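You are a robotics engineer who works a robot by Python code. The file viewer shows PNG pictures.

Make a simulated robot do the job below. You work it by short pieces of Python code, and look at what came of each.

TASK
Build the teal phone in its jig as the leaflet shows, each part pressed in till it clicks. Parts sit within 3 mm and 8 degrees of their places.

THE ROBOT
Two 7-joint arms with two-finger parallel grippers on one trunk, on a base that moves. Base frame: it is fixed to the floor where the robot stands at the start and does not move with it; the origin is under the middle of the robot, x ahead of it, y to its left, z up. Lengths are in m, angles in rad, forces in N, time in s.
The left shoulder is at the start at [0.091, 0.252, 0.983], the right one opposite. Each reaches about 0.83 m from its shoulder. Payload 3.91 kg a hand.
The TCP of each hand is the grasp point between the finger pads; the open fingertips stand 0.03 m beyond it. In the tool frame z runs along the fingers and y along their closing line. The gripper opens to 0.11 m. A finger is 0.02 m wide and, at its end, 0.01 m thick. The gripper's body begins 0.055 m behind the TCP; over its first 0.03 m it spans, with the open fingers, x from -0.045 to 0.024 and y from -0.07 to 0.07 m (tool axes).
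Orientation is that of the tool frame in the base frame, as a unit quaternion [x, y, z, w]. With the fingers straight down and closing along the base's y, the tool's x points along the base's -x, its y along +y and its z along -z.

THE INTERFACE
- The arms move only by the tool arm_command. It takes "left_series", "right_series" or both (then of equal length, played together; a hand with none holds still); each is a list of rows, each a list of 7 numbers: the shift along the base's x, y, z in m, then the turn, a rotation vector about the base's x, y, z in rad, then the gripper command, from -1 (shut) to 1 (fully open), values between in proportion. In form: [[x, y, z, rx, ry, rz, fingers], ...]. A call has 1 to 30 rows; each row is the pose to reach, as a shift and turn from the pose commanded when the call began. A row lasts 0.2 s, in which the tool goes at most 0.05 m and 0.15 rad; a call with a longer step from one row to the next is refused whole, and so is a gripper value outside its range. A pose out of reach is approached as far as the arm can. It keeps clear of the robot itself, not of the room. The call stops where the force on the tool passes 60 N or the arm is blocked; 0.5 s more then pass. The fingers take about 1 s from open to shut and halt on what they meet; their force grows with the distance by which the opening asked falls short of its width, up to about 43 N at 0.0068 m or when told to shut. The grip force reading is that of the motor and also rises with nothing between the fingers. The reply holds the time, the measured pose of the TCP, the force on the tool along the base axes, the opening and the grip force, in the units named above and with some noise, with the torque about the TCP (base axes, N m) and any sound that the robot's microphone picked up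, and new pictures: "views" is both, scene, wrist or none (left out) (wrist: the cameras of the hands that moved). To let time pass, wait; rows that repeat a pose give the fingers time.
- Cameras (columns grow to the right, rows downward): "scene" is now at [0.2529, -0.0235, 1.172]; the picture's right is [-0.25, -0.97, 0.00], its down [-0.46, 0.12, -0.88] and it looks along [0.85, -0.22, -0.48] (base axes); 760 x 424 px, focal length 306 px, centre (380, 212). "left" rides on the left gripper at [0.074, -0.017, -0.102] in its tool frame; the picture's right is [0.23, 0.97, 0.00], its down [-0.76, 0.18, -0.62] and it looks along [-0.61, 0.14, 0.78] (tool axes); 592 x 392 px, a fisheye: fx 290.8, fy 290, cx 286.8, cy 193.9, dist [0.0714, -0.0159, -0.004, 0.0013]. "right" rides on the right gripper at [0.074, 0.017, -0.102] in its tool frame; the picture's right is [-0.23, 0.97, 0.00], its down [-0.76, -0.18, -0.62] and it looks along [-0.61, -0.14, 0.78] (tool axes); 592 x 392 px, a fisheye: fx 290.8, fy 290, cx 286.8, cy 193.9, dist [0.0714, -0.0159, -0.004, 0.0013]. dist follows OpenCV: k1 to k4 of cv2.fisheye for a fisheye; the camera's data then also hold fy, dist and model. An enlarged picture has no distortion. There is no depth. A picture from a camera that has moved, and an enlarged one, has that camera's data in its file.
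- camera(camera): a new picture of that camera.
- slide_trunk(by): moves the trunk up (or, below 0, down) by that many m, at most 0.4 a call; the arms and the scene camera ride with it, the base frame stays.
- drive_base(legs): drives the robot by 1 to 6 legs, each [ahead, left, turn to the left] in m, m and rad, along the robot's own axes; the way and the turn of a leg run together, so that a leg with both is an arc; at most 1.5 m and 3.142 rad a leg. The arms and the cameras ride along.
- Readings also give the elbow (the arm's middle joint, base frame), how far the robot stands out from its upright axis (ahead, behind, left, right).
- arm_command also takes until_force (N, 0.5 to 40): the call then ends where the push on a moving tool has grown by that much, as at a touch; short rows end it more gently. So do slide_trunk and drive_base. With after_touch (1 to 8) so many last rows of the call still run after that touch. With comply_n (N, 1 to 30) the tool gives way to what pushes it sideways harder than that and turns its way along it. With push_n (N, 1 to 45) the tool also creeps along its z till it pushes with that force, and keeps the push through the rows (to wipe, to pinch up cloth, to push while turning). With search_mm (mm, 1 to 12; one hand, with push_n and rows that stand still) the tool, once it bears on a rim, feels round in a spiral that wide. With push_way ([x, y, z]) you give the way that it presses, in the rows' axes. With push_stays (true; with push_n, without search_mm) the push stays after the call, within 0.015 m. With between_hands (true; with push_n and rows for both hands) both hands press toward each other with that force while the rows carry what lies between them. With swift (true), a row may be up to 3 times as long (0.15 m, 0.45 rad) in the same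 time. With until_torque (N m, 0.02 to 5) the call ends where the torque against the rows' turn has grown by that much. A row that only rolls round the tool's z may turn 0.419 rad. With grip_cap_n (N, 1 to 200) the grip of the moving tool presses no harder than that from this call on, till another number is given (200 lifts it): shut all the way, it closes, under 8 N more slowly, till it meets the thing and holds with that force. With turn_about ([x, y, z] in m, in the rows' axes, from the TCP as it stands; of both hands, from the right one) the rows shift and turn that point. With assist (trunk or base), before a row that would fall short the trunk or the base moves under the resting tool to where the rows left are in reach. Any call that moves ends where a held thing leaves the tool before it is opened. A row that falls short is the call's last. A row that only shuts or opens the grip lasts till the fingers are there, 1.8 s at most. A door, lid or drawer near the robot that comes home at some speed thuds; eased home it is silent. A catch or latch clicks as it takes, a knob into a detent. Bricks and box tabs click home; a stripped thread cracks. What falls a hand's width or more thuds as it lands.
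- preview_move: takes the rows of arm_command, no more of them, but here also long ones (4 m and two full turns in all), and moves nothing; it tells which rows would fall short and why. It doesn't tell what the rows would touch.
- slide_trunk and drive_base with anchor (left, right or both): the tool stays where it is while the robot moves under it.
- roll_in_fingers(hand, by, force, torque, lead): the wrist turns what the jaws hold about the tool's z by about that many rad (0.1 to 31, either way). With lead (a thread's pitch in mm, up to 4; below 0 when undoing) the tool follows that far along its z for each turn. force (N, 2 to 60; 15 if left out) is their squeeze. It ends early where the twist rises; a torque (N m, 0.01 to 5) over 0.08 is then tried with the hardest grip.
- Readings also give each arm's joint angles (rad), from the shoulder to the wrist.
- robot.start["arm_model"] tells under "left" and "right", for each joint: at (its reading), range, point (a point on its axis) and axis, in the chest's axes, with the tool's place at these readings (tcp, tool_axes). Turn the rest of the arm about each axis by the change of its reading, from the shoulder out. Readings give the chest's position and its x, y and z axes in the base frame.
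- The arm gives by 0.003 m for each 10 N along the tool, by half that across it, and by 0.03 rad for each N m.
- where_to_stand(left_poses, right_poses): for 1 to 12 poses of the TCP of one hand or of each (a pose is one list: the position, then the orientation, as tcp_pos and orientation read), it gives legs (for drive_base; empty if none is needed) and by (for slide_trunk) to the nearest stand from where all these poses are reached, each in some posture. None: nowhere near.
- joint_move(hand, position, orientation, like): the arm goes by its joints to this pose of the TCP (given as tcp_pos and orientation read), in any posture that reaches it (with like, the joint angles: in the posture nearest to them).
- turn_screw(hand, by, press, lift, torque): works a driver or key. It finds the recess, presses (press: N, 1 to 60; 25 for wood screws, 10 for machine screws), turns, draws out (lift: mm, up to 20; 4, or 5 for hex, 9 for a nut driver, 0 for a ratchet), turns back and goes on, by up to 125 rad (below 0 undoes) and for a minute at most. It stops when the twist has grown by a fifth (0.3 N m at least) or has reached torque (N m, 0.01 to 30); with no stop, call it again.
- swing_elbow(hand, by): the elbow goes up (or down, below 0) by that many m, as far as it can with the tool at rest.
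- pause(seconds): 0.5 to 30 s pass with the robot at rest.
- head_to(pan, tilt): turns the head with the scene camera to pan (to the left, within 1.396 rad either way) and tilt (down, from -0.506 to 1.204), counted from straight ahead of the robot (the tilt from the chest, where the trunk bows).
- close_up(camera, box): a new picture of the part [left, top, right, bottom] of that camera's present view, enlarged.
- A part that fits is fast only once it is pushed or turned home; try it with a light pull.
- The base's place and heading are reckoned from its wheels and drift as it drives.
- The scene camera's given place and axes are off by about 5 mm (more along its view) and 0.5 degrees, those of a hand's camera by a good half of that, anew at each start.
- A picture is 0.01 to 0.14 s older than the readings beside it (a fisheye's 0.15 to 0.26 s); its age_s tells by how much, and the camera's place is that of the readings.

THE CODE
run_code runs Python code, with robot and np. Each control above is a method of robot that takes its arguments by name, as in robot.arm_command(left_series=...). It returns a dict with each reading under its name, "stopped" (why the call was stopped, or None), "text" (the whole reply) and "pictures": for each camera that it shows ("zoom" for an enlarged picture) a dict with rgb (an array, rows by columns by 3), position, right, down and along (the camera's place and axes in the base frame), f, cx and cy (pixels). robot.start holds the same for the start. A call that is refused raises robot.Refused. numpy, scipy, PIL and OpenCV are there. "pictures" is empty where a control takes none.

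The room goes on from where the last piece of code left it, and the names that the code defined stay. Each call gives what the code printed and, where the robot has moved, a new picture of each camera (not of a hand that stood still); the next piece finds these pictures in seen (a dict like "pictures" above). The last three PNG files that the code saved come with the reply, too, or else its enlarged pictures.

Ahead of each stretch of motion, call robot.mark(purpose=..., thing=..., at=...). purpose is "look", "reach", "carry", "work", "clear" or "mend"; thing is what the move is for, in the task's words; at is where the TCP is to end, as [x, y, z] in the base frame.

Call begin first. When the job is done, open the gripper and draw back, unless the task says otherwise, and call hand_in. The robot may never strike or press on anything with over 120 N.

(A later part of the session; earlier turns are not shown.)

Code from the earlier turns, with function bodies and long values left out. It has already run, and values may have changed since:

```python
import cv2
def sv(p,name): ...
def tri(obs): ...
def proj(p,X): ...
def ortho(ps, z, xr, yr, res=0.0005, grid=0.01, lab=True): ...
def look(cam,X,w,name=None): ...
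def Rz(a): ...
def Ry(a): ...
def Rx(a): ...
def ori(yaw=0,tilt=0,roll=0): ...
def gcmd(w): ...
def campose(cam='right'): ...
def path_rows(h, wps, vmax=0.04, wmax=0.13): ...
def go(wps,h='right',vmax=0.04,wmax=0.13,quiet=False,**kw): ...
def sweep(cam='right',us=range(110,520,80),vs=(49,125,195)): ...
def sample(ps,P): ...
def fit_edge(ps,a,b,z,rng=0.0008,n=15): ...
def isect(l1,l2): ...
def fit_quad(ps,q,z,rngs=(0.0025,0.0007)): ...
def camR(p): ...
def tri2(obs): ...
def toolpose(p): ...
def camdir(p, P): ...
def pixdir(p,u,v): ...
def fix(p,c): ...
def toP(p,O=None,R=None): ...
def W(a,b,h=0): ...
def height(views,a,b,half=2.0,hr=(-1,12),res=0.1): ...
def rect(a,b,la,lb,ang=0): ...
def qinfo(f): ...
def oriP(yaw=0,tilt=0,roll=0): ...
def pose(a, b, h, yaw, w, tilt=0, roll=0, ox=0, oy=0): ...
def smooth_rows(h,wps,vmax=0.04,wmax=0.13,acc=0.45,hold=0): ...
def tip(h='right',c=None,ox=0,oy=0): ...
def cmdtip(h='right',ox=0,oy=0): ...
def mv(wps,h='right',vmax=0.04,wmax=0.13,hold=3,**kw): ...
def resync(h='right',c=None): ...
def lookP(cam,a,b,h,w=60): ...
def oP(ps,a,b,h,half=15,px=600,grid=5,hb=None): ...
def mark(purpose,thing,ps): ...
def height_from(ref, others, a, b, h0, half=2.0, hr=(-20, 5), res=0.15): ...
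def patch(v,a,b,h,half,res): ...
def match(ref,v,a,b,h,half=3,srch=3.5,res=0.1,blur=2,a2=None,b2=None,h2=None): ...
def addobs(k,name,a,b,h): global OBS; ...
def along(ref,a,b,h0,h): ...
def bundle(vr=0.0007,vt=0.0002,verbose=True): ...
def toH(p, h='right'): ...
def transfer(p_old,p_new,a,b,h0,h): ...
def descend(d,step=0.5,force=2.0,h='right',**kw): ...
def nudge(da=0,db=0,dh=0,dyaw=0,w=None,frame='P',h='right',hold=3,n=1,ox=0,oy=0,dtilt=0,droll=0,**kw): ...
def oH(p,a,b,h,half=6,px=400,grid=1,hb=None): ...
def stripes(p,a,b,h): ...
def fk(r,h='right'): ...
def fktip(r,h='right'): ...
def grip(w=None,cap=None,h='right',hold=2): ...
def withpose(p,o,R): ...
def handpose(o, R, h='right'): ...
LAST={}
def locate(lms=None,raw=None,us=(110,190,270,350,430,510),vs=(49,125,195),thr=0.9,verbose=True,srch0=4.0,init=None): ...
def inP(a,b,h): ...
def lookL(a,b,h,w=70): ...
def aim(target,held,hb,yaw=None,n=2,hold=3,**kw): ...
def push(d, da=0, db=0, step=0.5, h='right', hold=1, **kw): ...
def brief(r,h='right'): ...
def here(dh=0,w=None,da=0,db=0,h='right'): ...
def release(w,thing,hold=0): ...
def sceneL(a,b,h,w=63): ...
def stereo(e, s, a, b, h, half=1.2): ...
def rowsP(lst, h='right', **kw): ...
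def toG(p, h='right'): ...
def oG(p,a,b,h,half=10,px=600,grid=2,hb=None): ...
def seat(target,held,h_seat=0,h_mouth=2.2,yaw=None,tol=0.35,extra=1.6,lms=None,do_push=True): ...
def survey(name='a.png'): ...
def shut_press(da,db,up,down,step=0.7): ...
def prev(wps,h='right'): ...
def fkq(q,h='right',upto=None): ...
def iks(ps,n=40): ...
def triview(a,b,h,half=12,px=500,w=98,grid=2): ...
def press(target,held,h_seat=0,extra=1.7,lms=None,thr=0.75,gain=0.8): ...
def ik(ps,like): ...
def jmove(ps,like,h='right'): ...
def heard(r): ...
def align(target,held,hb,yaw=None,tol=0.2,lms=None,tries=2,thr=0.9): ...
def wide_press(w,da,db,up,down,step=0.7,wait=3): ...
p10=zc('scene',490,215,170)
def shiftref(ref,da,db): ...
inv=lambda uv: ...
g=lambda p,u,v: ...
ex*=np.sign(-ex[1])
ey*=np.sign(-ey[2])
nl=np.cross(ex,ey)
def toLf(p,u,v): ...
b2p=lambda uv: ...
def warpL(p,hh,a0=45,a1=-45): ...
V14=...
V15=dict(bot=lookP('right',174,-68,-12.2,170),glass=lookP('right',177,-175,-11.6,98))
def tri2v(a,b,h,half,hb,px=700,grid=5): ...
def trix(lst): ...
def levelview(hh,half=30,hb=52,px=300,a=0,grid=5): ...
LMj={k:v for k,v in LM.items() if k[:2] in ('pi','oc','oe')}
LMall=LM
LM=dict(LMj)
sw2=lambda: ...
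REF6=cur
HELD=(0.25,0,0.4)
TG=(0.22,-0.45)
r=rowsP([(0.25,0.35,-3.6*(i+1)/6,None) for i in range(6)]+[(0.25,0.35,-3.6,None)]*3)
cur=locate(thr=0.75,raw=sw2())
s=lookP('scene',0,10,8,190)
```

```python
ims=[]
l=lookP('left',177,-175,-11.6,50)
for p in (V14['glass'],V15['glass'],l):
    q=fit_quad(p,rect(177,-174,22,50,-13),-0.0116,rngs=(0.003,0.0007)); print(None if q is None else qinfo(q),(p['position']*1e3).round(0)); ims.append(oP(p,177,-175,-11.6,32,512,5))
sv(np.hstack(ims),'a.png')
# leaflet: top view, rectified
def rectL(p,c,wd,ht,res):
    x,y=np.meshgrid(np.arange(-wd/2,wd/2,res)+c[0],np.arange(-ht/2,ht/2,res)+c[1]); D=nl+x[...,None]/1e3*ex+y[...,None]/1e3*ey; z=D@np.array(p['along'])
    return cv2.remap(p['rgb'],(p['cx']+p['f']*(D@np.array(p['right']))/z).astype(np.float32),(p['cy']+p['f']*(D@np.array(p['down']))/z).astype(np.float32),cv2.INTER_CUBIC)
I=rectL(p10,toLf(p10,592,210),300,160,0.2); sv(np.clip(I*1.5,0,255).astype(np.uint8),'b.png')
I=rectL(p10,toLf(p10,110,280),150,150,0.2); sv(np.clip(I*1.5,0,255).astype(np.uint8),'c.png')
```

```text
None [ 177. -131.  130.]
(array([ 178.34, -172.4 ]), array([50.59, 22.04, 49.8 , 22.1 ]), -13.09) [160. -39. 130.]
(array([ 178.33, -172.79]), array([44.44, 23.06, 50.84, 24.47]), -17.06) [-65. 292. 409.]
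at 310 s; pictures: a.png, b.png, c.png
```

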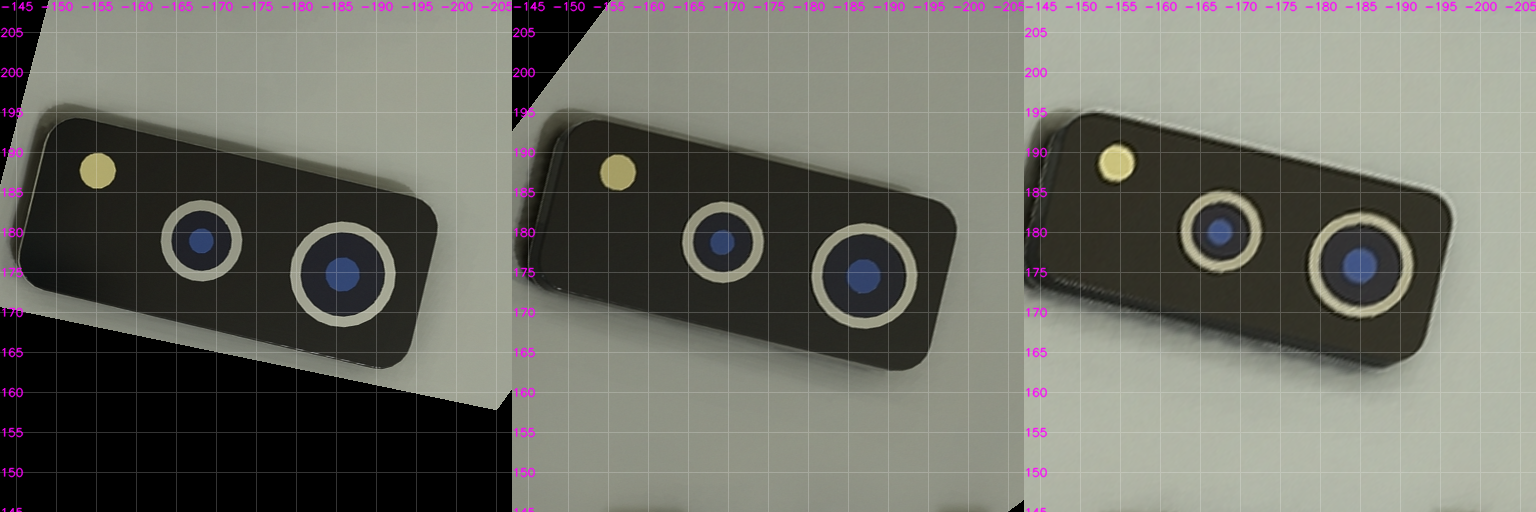

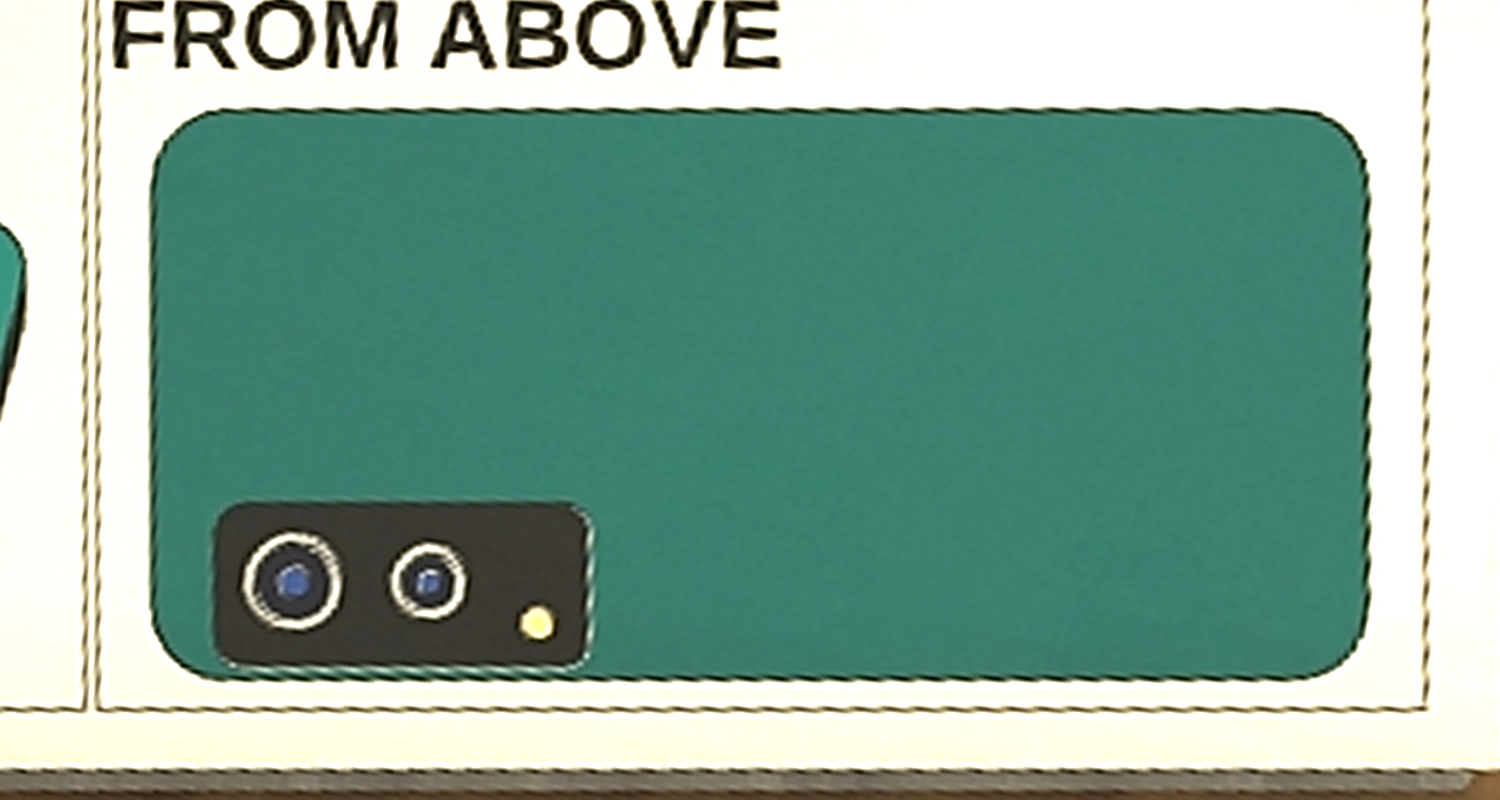

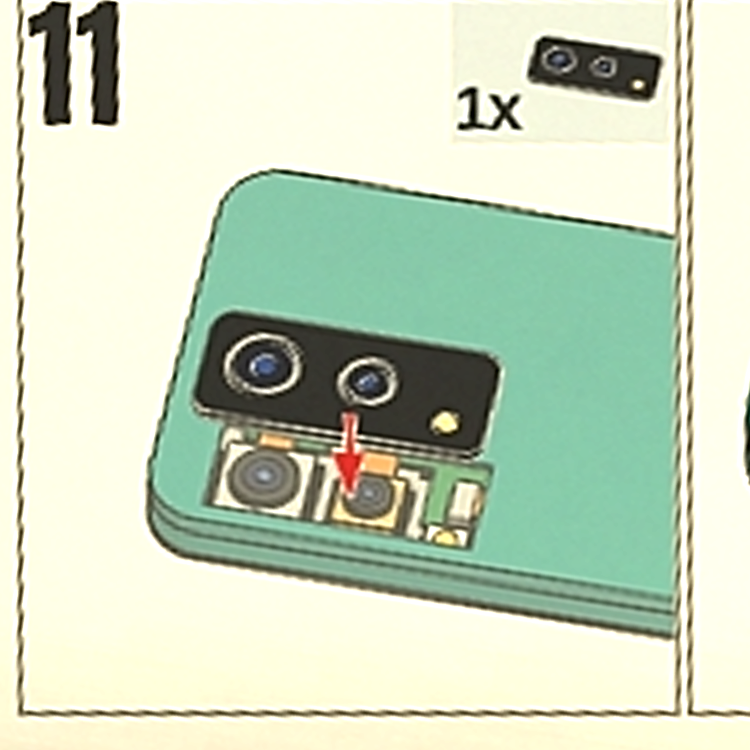

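```python
mark('clear','back cover',here(20))
r=rowsP([(0,0,2.6,None),(0,0,2.6,81)])
ps=[here(22),pose(95,-90,36,83,32),pose(174,-168,14,77,30),pose(178.7,-172,-5,76.7,30)]
print(prev(ps))
mark('reach','camera glass',ps[-1]); r=mv(ps)
e,sH,lH=triview(0,0,-5.5,32,500,130,5)
s=lookP('scene',0,10,8,210); sv(s['rgb'],'b.png')
```

```text
t 310.7 F [0.1, -0.2, 0.6] T [-0.01, 0.02, -0.01] w 0.0812 gf 0.0
   fk [0.26 0.39 4.07] [89.95  0.05  0.11] cmd [0.58 0.35 3.38]
every row is in reach
t 313.9 F [0.39, -0.05, -0.15] T [0.02, 0.02, 0.01] w 0.0394 gf 0.0
   tip [ 179.5  -171.45   -6.18] [76.73 -0.02  0.01] cmd [ 178.7 -172.    -5. ]
slope [ 0.538 -0.123] slope [-0.97  -1.151] slope [-0.941 -0.819]
at 314 s; pictures: scene, right, a.png, b.png
```

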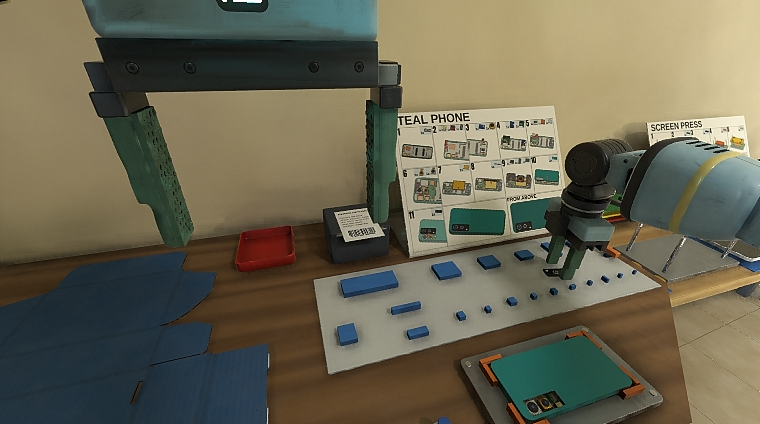

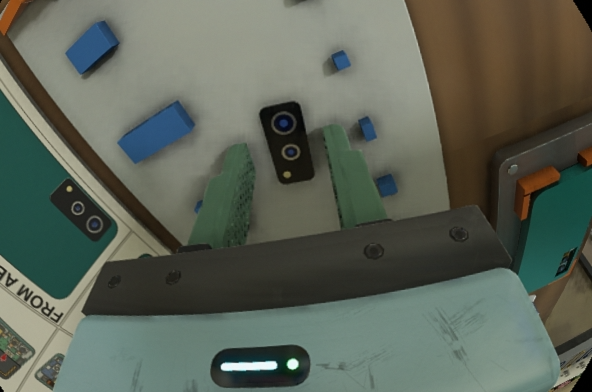

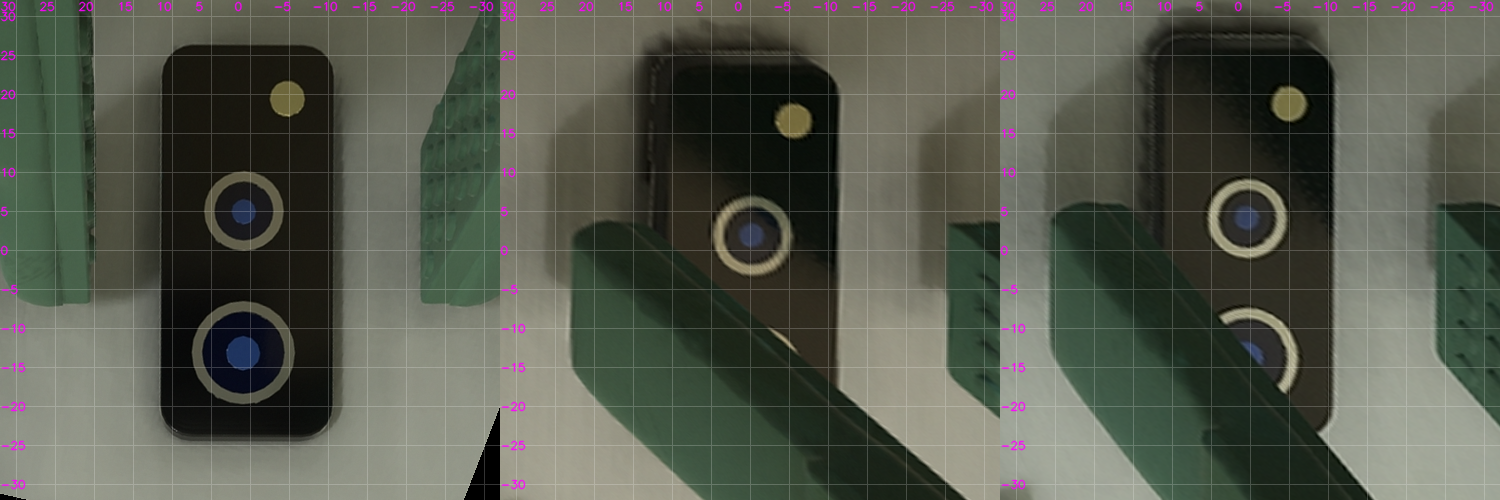

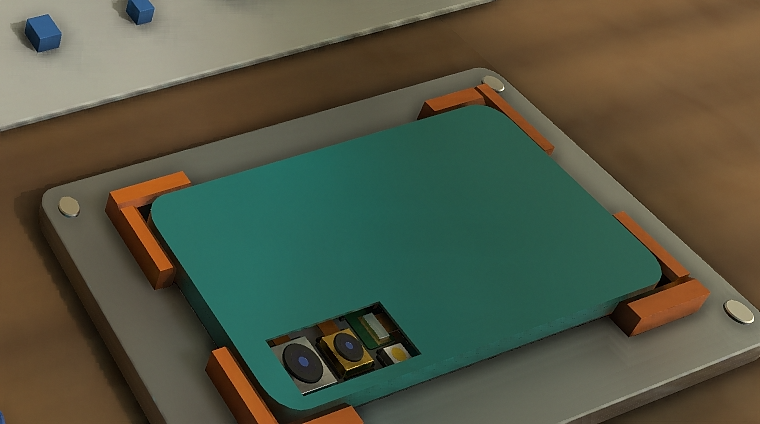

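```python
r=descend(6.6,1.1,1.5)
e,sH,lH=triview(0,0,1.6,32,500,130,5)
print(prev([here(25),pose(80,-70,40,-5,0),pose(-20,42,28,-87,0),pose(-24,48,14,-90,0)]))
```

```text
t 315.6 F [0.8, -0.3, -0.2] T [0.01, 0.01, -0.03] w 0.0305 gf 0.1
   tip [ 177.87 -172.3   -12.47] [76.73 -0.02 -0.04] cmd [ 178.7 -172.   -11.6]
slope [ 0.566 -0.129] slope [-0.975 -1.147] slope [-0.945 -0.815] 
every row is in reach
at 316 s; pictures: scene, right, a.png
```

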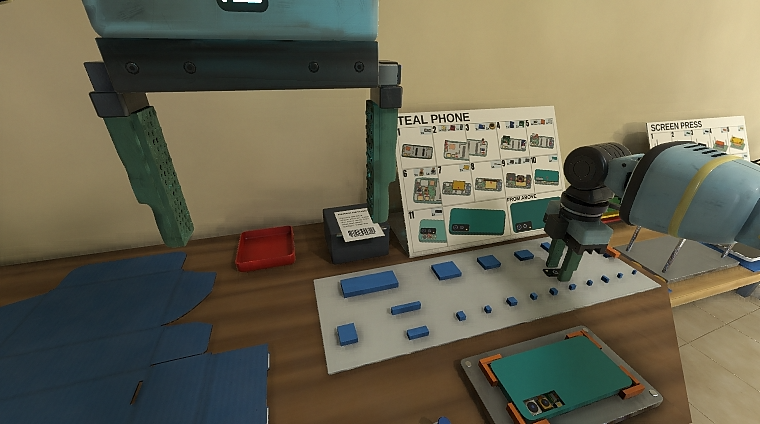

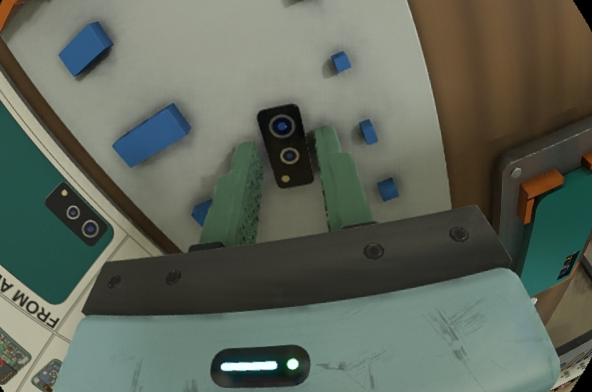

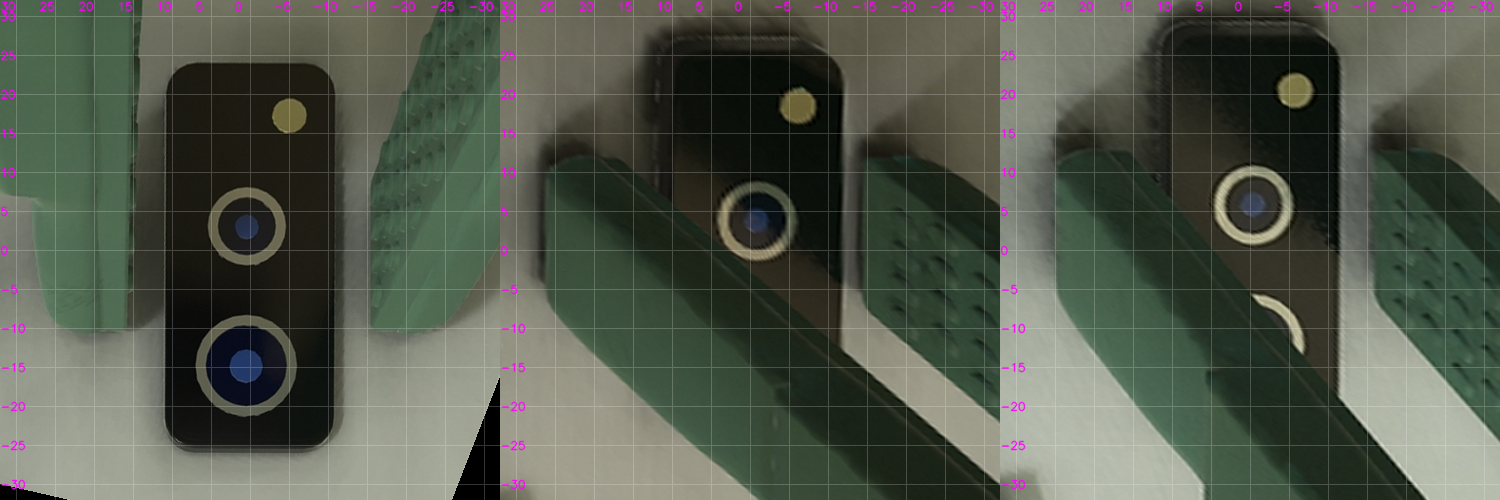

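```python
e,sH,lH=triview(0,0,1.6,32,500,130,5)
s=lookP('scene',178,-172,-11,40); sv(s['rgb'],'b.png')
```

```text
slope [ 0.566 -0.129] slope [-0.975 -1.147] slope [-0.945 -0.815]
at 316 s; pictures: a.png, b.png
```

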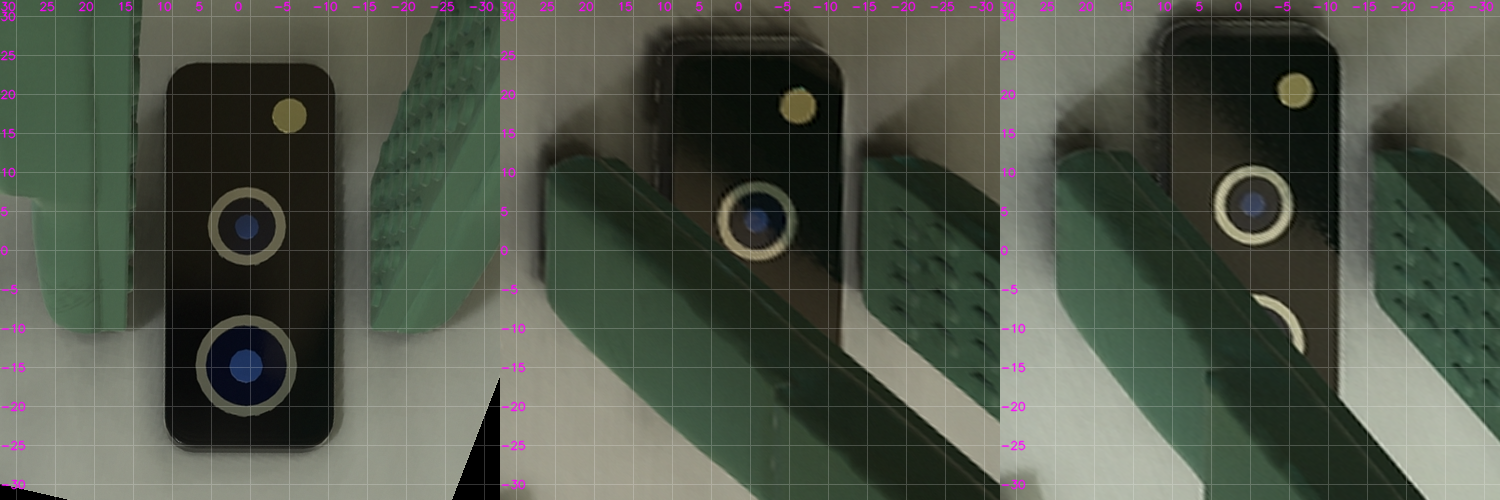

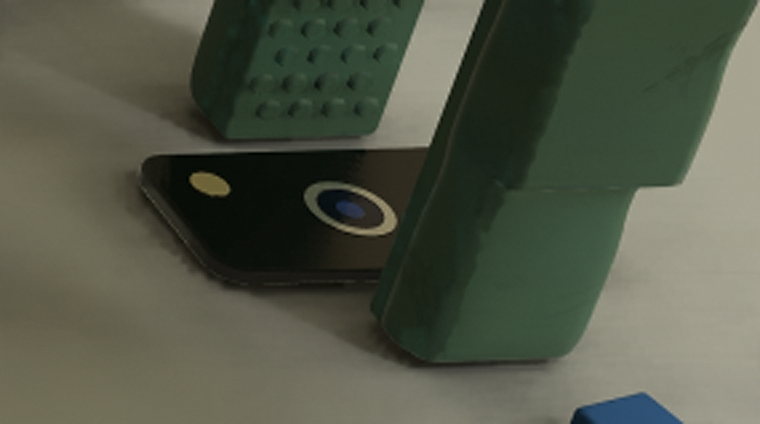

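```python
r=grip(None,7)
e,sH,lH=triview(0,0,1.8,32,500,130,5)
```

```text
t 317.0 F [0.11, 0.0, -0.02] T [0.01, 0.02, 0.02] w 0.0218 gf 5.7
slope [ 0.567 -0.13 ] slope [-0.975 -1.148] slope [-0.946 -0.816]
at 317 s; pictures: scene, right, a.png
```

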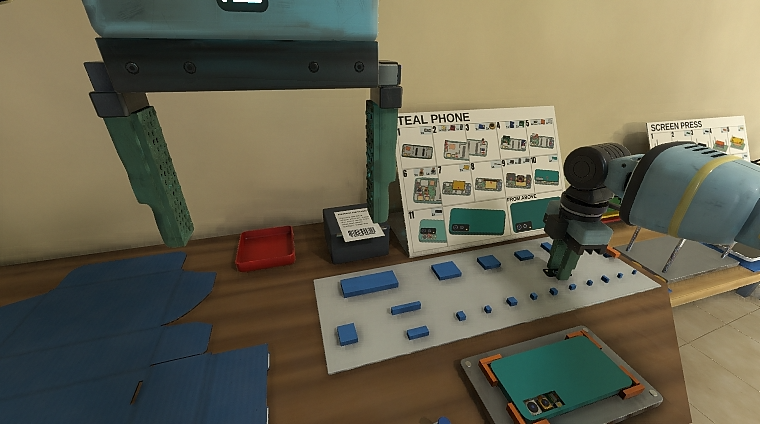

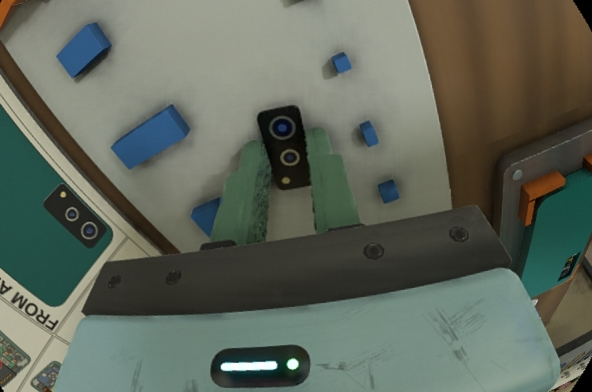

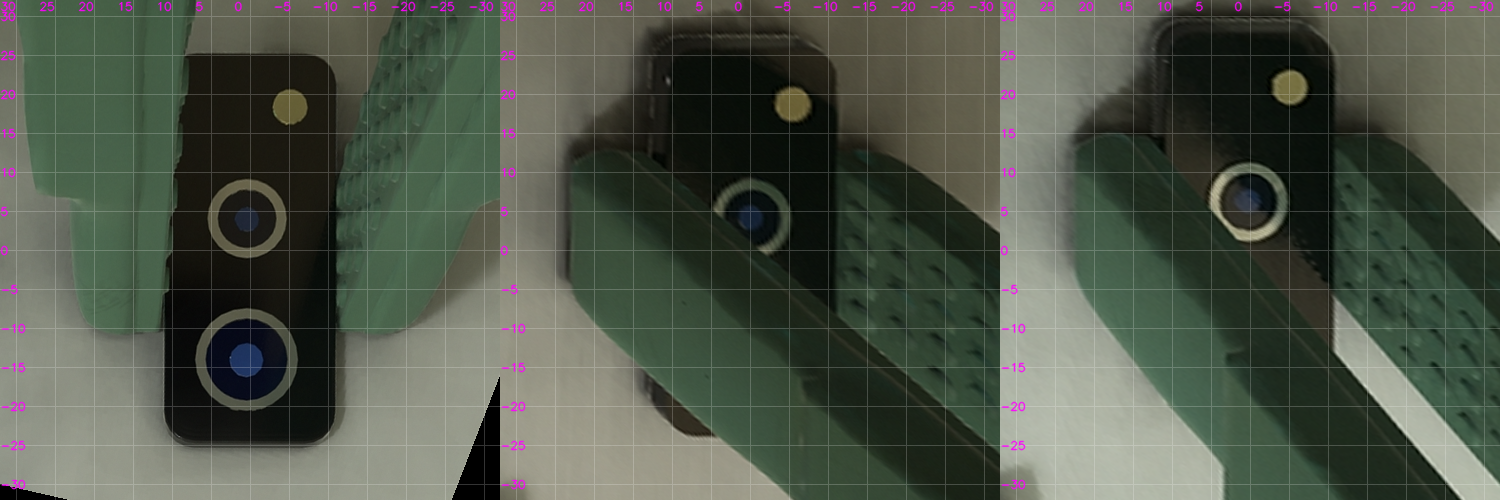

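```python
ps=[here(22),pose(80,-66,42,-5,0),pose(-20,42,30,-87,0),pose(-24,48.3,15,-90,0)]
mark('carry','camera glass',ps[-1]); r=mv(ps,wmax=0.145)
LM=dict(LMj); LM.update({k:LMall[k] for k in ('cam0',)})
cur=locate(thr=0.75,raw=sweep()); print(LAST['used'])
sv(oP(LAST['cur'],-5,40,7.7,55,880,5,70),'a.png'); sv(oH(LAST['raw'],0,0,1.8,40,800,5),'b.png')
s=lookP('scene',-25,47,10,130); sv(s['rgb'],'c.png')
```

```text
t 322.5 F [0.19, 0.2, 0.15] T [0.0, 0.02, 0.0] w 0.0218 gf 5.5
   tip [-23.05  48.81  15.07] [-89.81  -0.03   0.21] cmd [-24.   48.3  15. ]
too few ['oe0']
{'oc1': np.float64(0.06), 'oe2': np.float64(0.08), 'oe3': np.float64(0.25), 'cam0': np.float64(0.07), 'cam1': np.float64(0.19)}
at 323 s; pictures: scene, right, a.png, b.png, c.png
```

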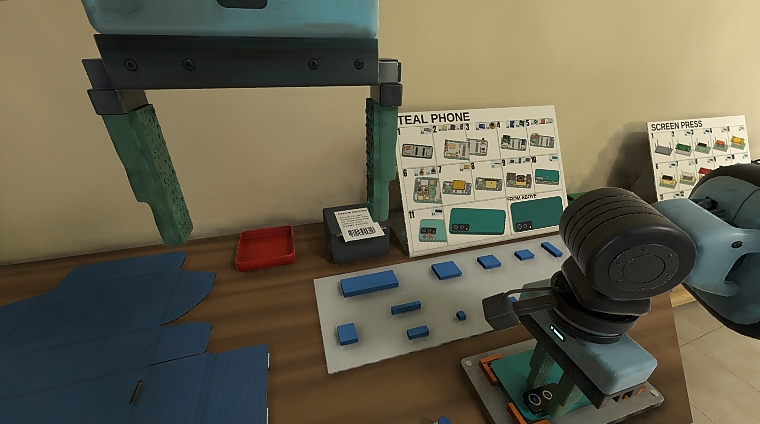

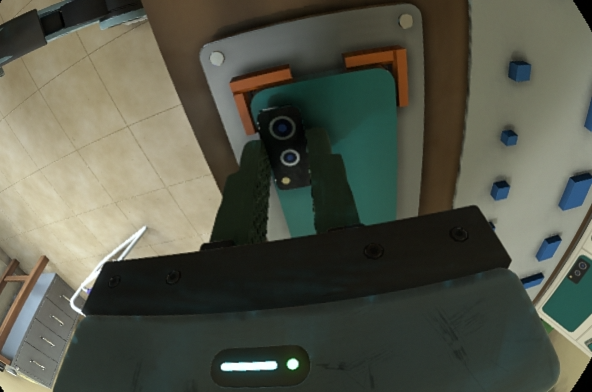

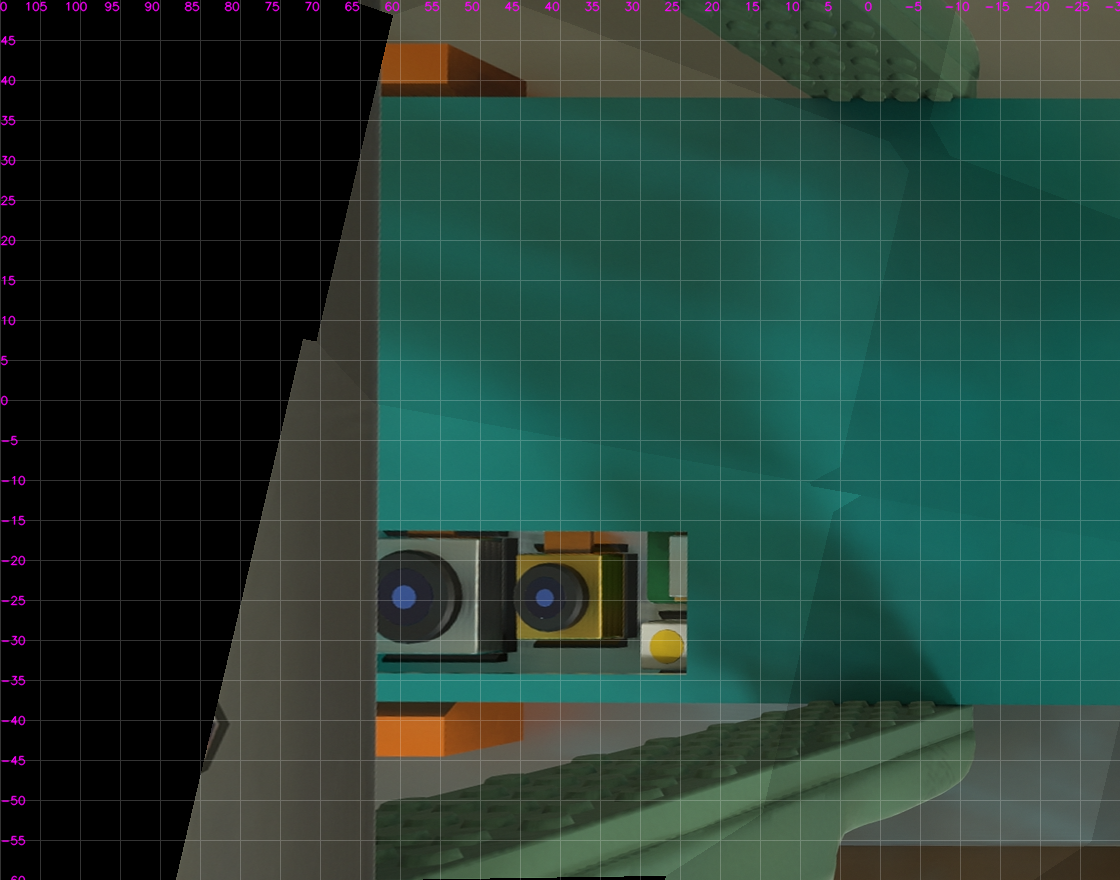

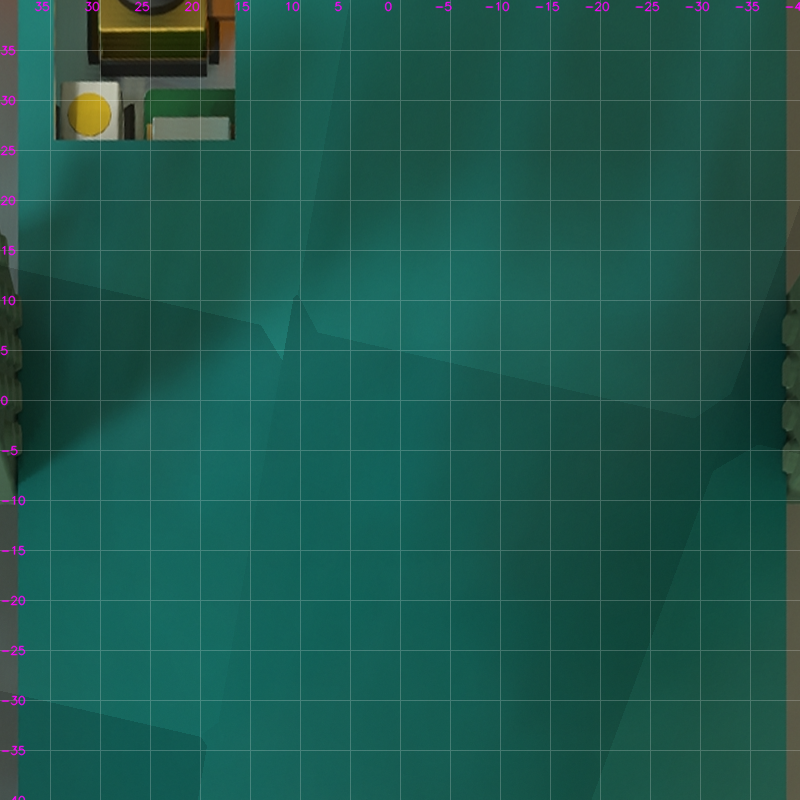

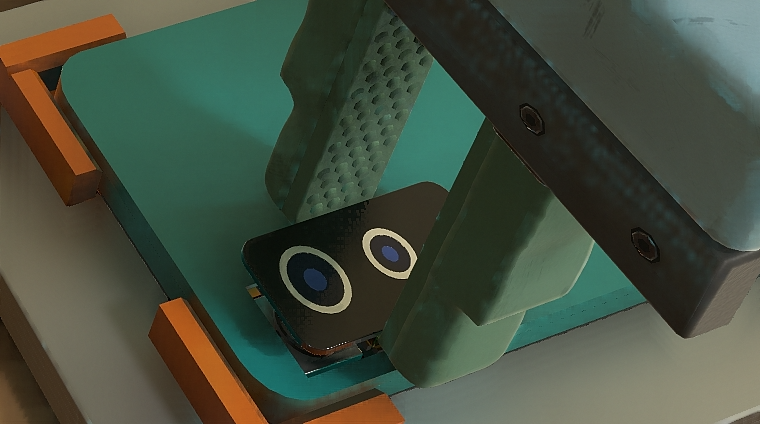

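```python
rawG=sweep(us=(190,270,350,430),vs=(49,125,195)); eH=toH(rawG)
sv(oP(eH,5,22,-7,60,960,5,58),'a.png'); sv(oP(eH,0,0,1.8,32,800,5),'b.png')
```

```text
at 323 s; pictures: a.png, b.png
```

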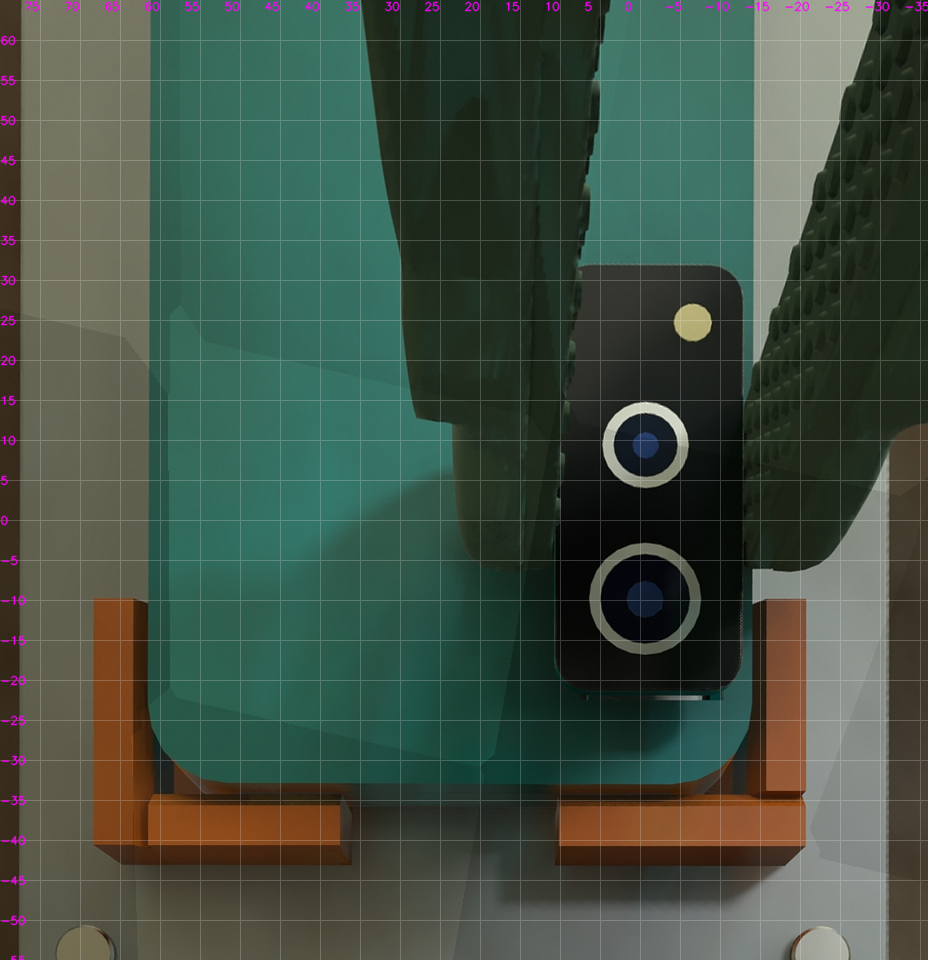

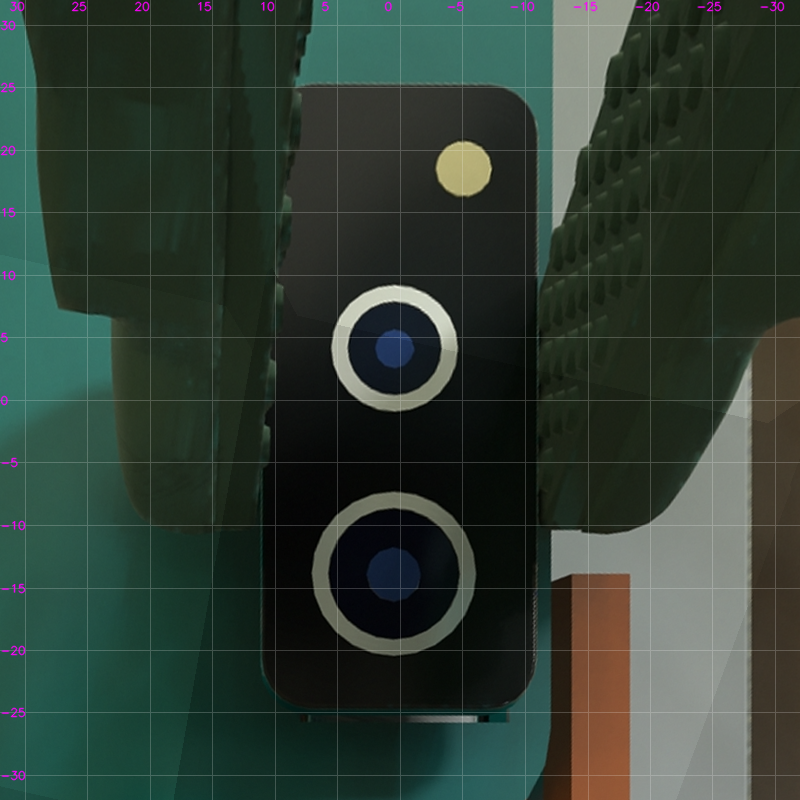

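```python
r=nudge(0,-1.4,-4.6,frame='H',n=2)
def covermeas():
    eH=toH(sweep(us=(190,270,350,430),vs=(49,125,195))); hh=-2.4
    for i in range(3):
        L1=fit_edge(eH,(0.030,-0.0126),(0.060,-0.0126),hh/1e3,0.0011 if i else 0.0013); L2=fit_edge(eH,(0.0,0.0629),(0.060,0.0629),hh/1e3,0.003)
        b1=np.mean(L1,0)[1]*1e3; b2=np.mean(L2,0)[1]*1e3; ch=eH[0]['position'][2]*1e3; print(round(hh,2),b1.round(2),b2.round(2)); hh=ch-(ch-hh)*75.5/(b2-b1)
    sv(oP(eH,0,22,hh,48,960,5,50),'a.png'); return eH,hh
eH,hh=covermeas()
```

```text
t 323.6 F [-0.16, -0.29, 0.1] T [-0.02, 0.01, 0.0] w 0.0218 gf 5.5
   tip [-24.75  48.69  10.26] [-89.85   0.05   0.24] cmd [-25.4  48.3  10.4]
-2.4 -12.95 62.58
-2.36 -12.94 62.56
-2.37 -12.94 62.56
at 324 s; pictures: scene, right, a.png
```

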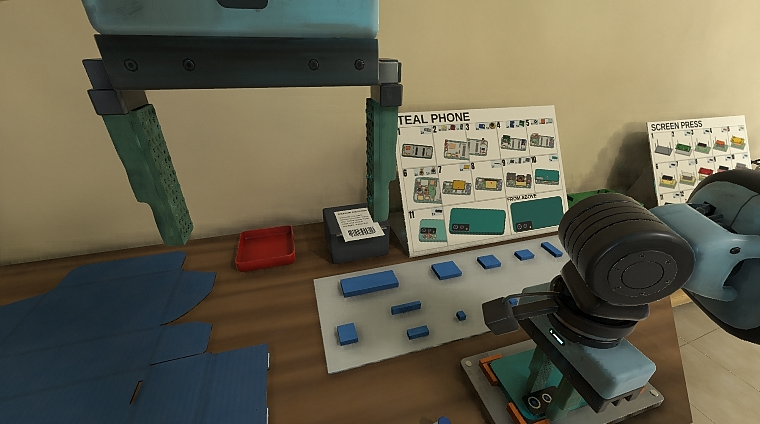

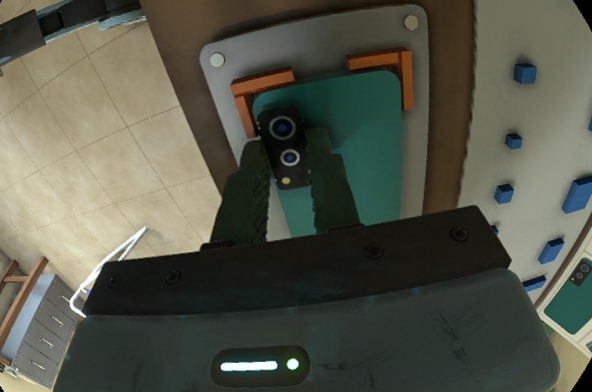

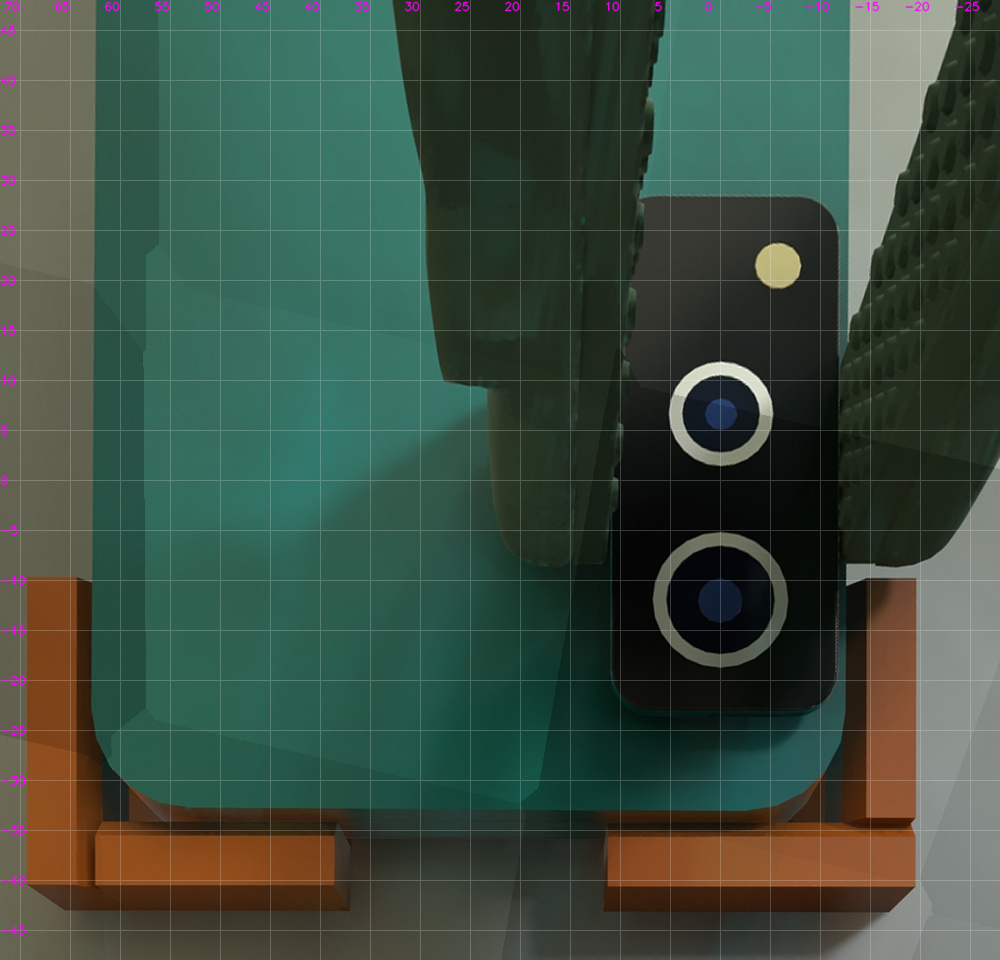

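```python
mark('work','camera glass',here(-4.5))
r=rowsP([(0,0,-4.5*(i+1)/7,None) for i in range(7)]+[(0,0,-4.5,None)]*3); print(heard(r))
eH,hh=covermeas()
s=lookP('scene',-25,47,10,130); sv(s['rgb'],'c.png')
```

```text
t 325.7 F [1.85, -0.66, 4.72] T [-0.02, 0.03, 0.01] w 0.0218 gf 6.2
   > heard: snap
   fk [-25.37  47.73   7.85] [-89.85   0.03   0.28] cmd [-25.4  48.3   5.9]
True
-2.4 -12.91 64.09
0.28 -12.33 63.17
0.28 -12.33 63.17
at 326 s; pictures: scene, a.png, c.png
```

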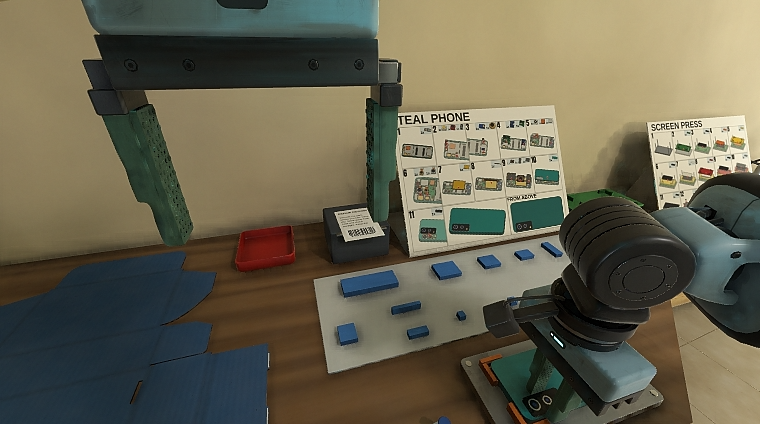

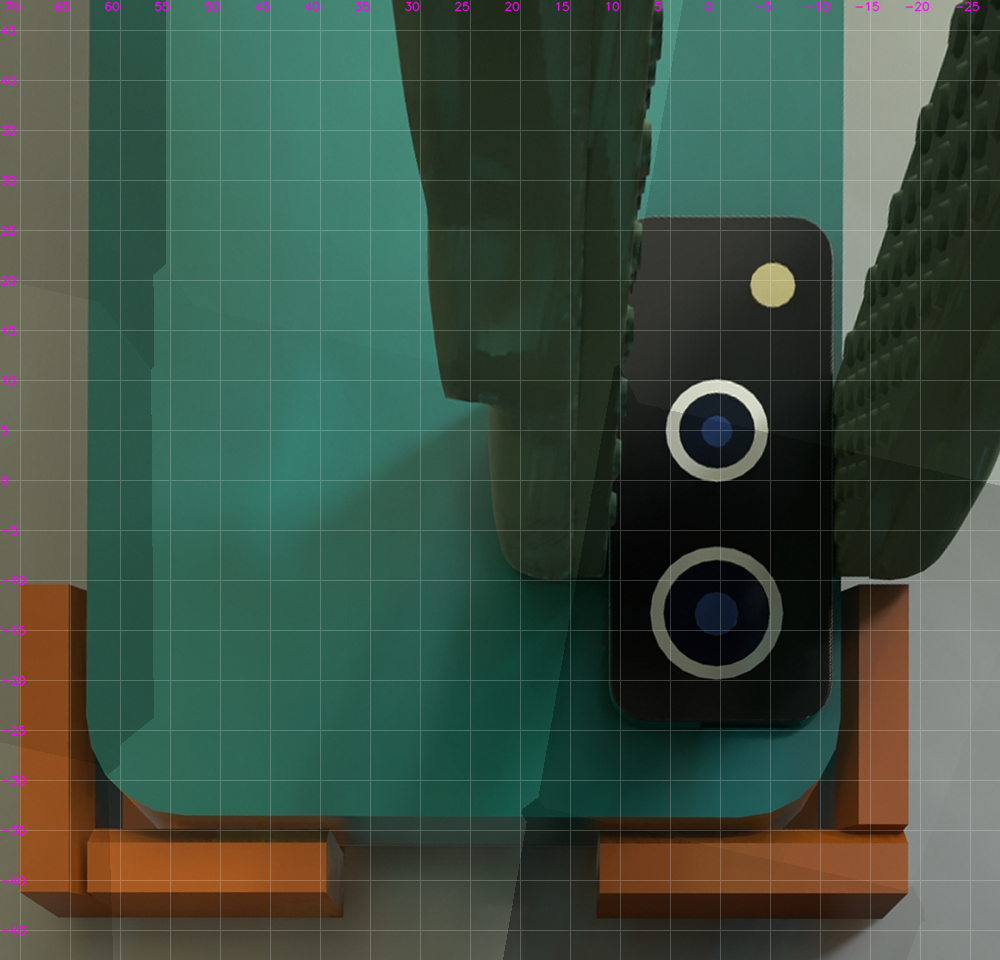

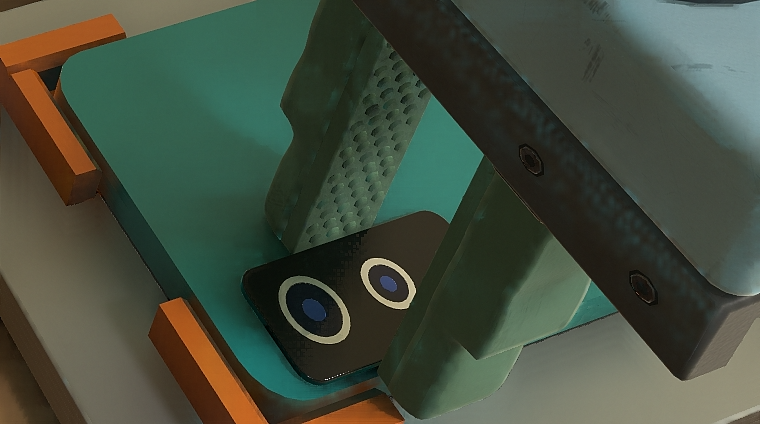

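```python
ps=[here(30,30),pose(-10,-110,120,-60,110)]
mark('clear','camera glass',ps[-1])
sPress=lookP('scene',-25,47,10,130)
r=rowsP([(0,0,1.9,None),(0,0,1.9,28)])
ps=[here(28,32),pose(-10,-110,120,-60,110)]; print(prev(ps)); r=mv(ps)
s=lookP('scene',0,10,8,210); sv(s['rgb'],'b.png')
s2=lookP('scene',-25,47,10,130); sv(np.hstack([oP(sPress,-15,55,8,35,700,5),oP(s2,-15,55,8,35,700,5)]),'c.png')
l=lookP('left',0,0,8,150); sv(np.vstack([oP(s,0,0,8,52,520,10,100),oP(l,0,0,8,52,520,10,100)]),'a.png')
```

```text
t 326.6 F [0.9, 0.3, 0.1] T [0.0, -0.01, 0.01] w 0.0277 gf 0.6
   fk [-25.65  47.32   8.09] [-89.88  -0.    -0.15] cmd [-25.4  48.3   7.8]
every row is in reach
t 328.9 F [-0.03, 0.06, 0.53] T [0.01, 0.0, 0.01] w 0.1098 gf 0.0
   tip [  -9.09 -111.85  119.89] [-59.91   0.09   0.3 ] cmd [ -10. -110.  120.]
at 329 s; pictures: scene, right, b.png, c.png, a.png
```

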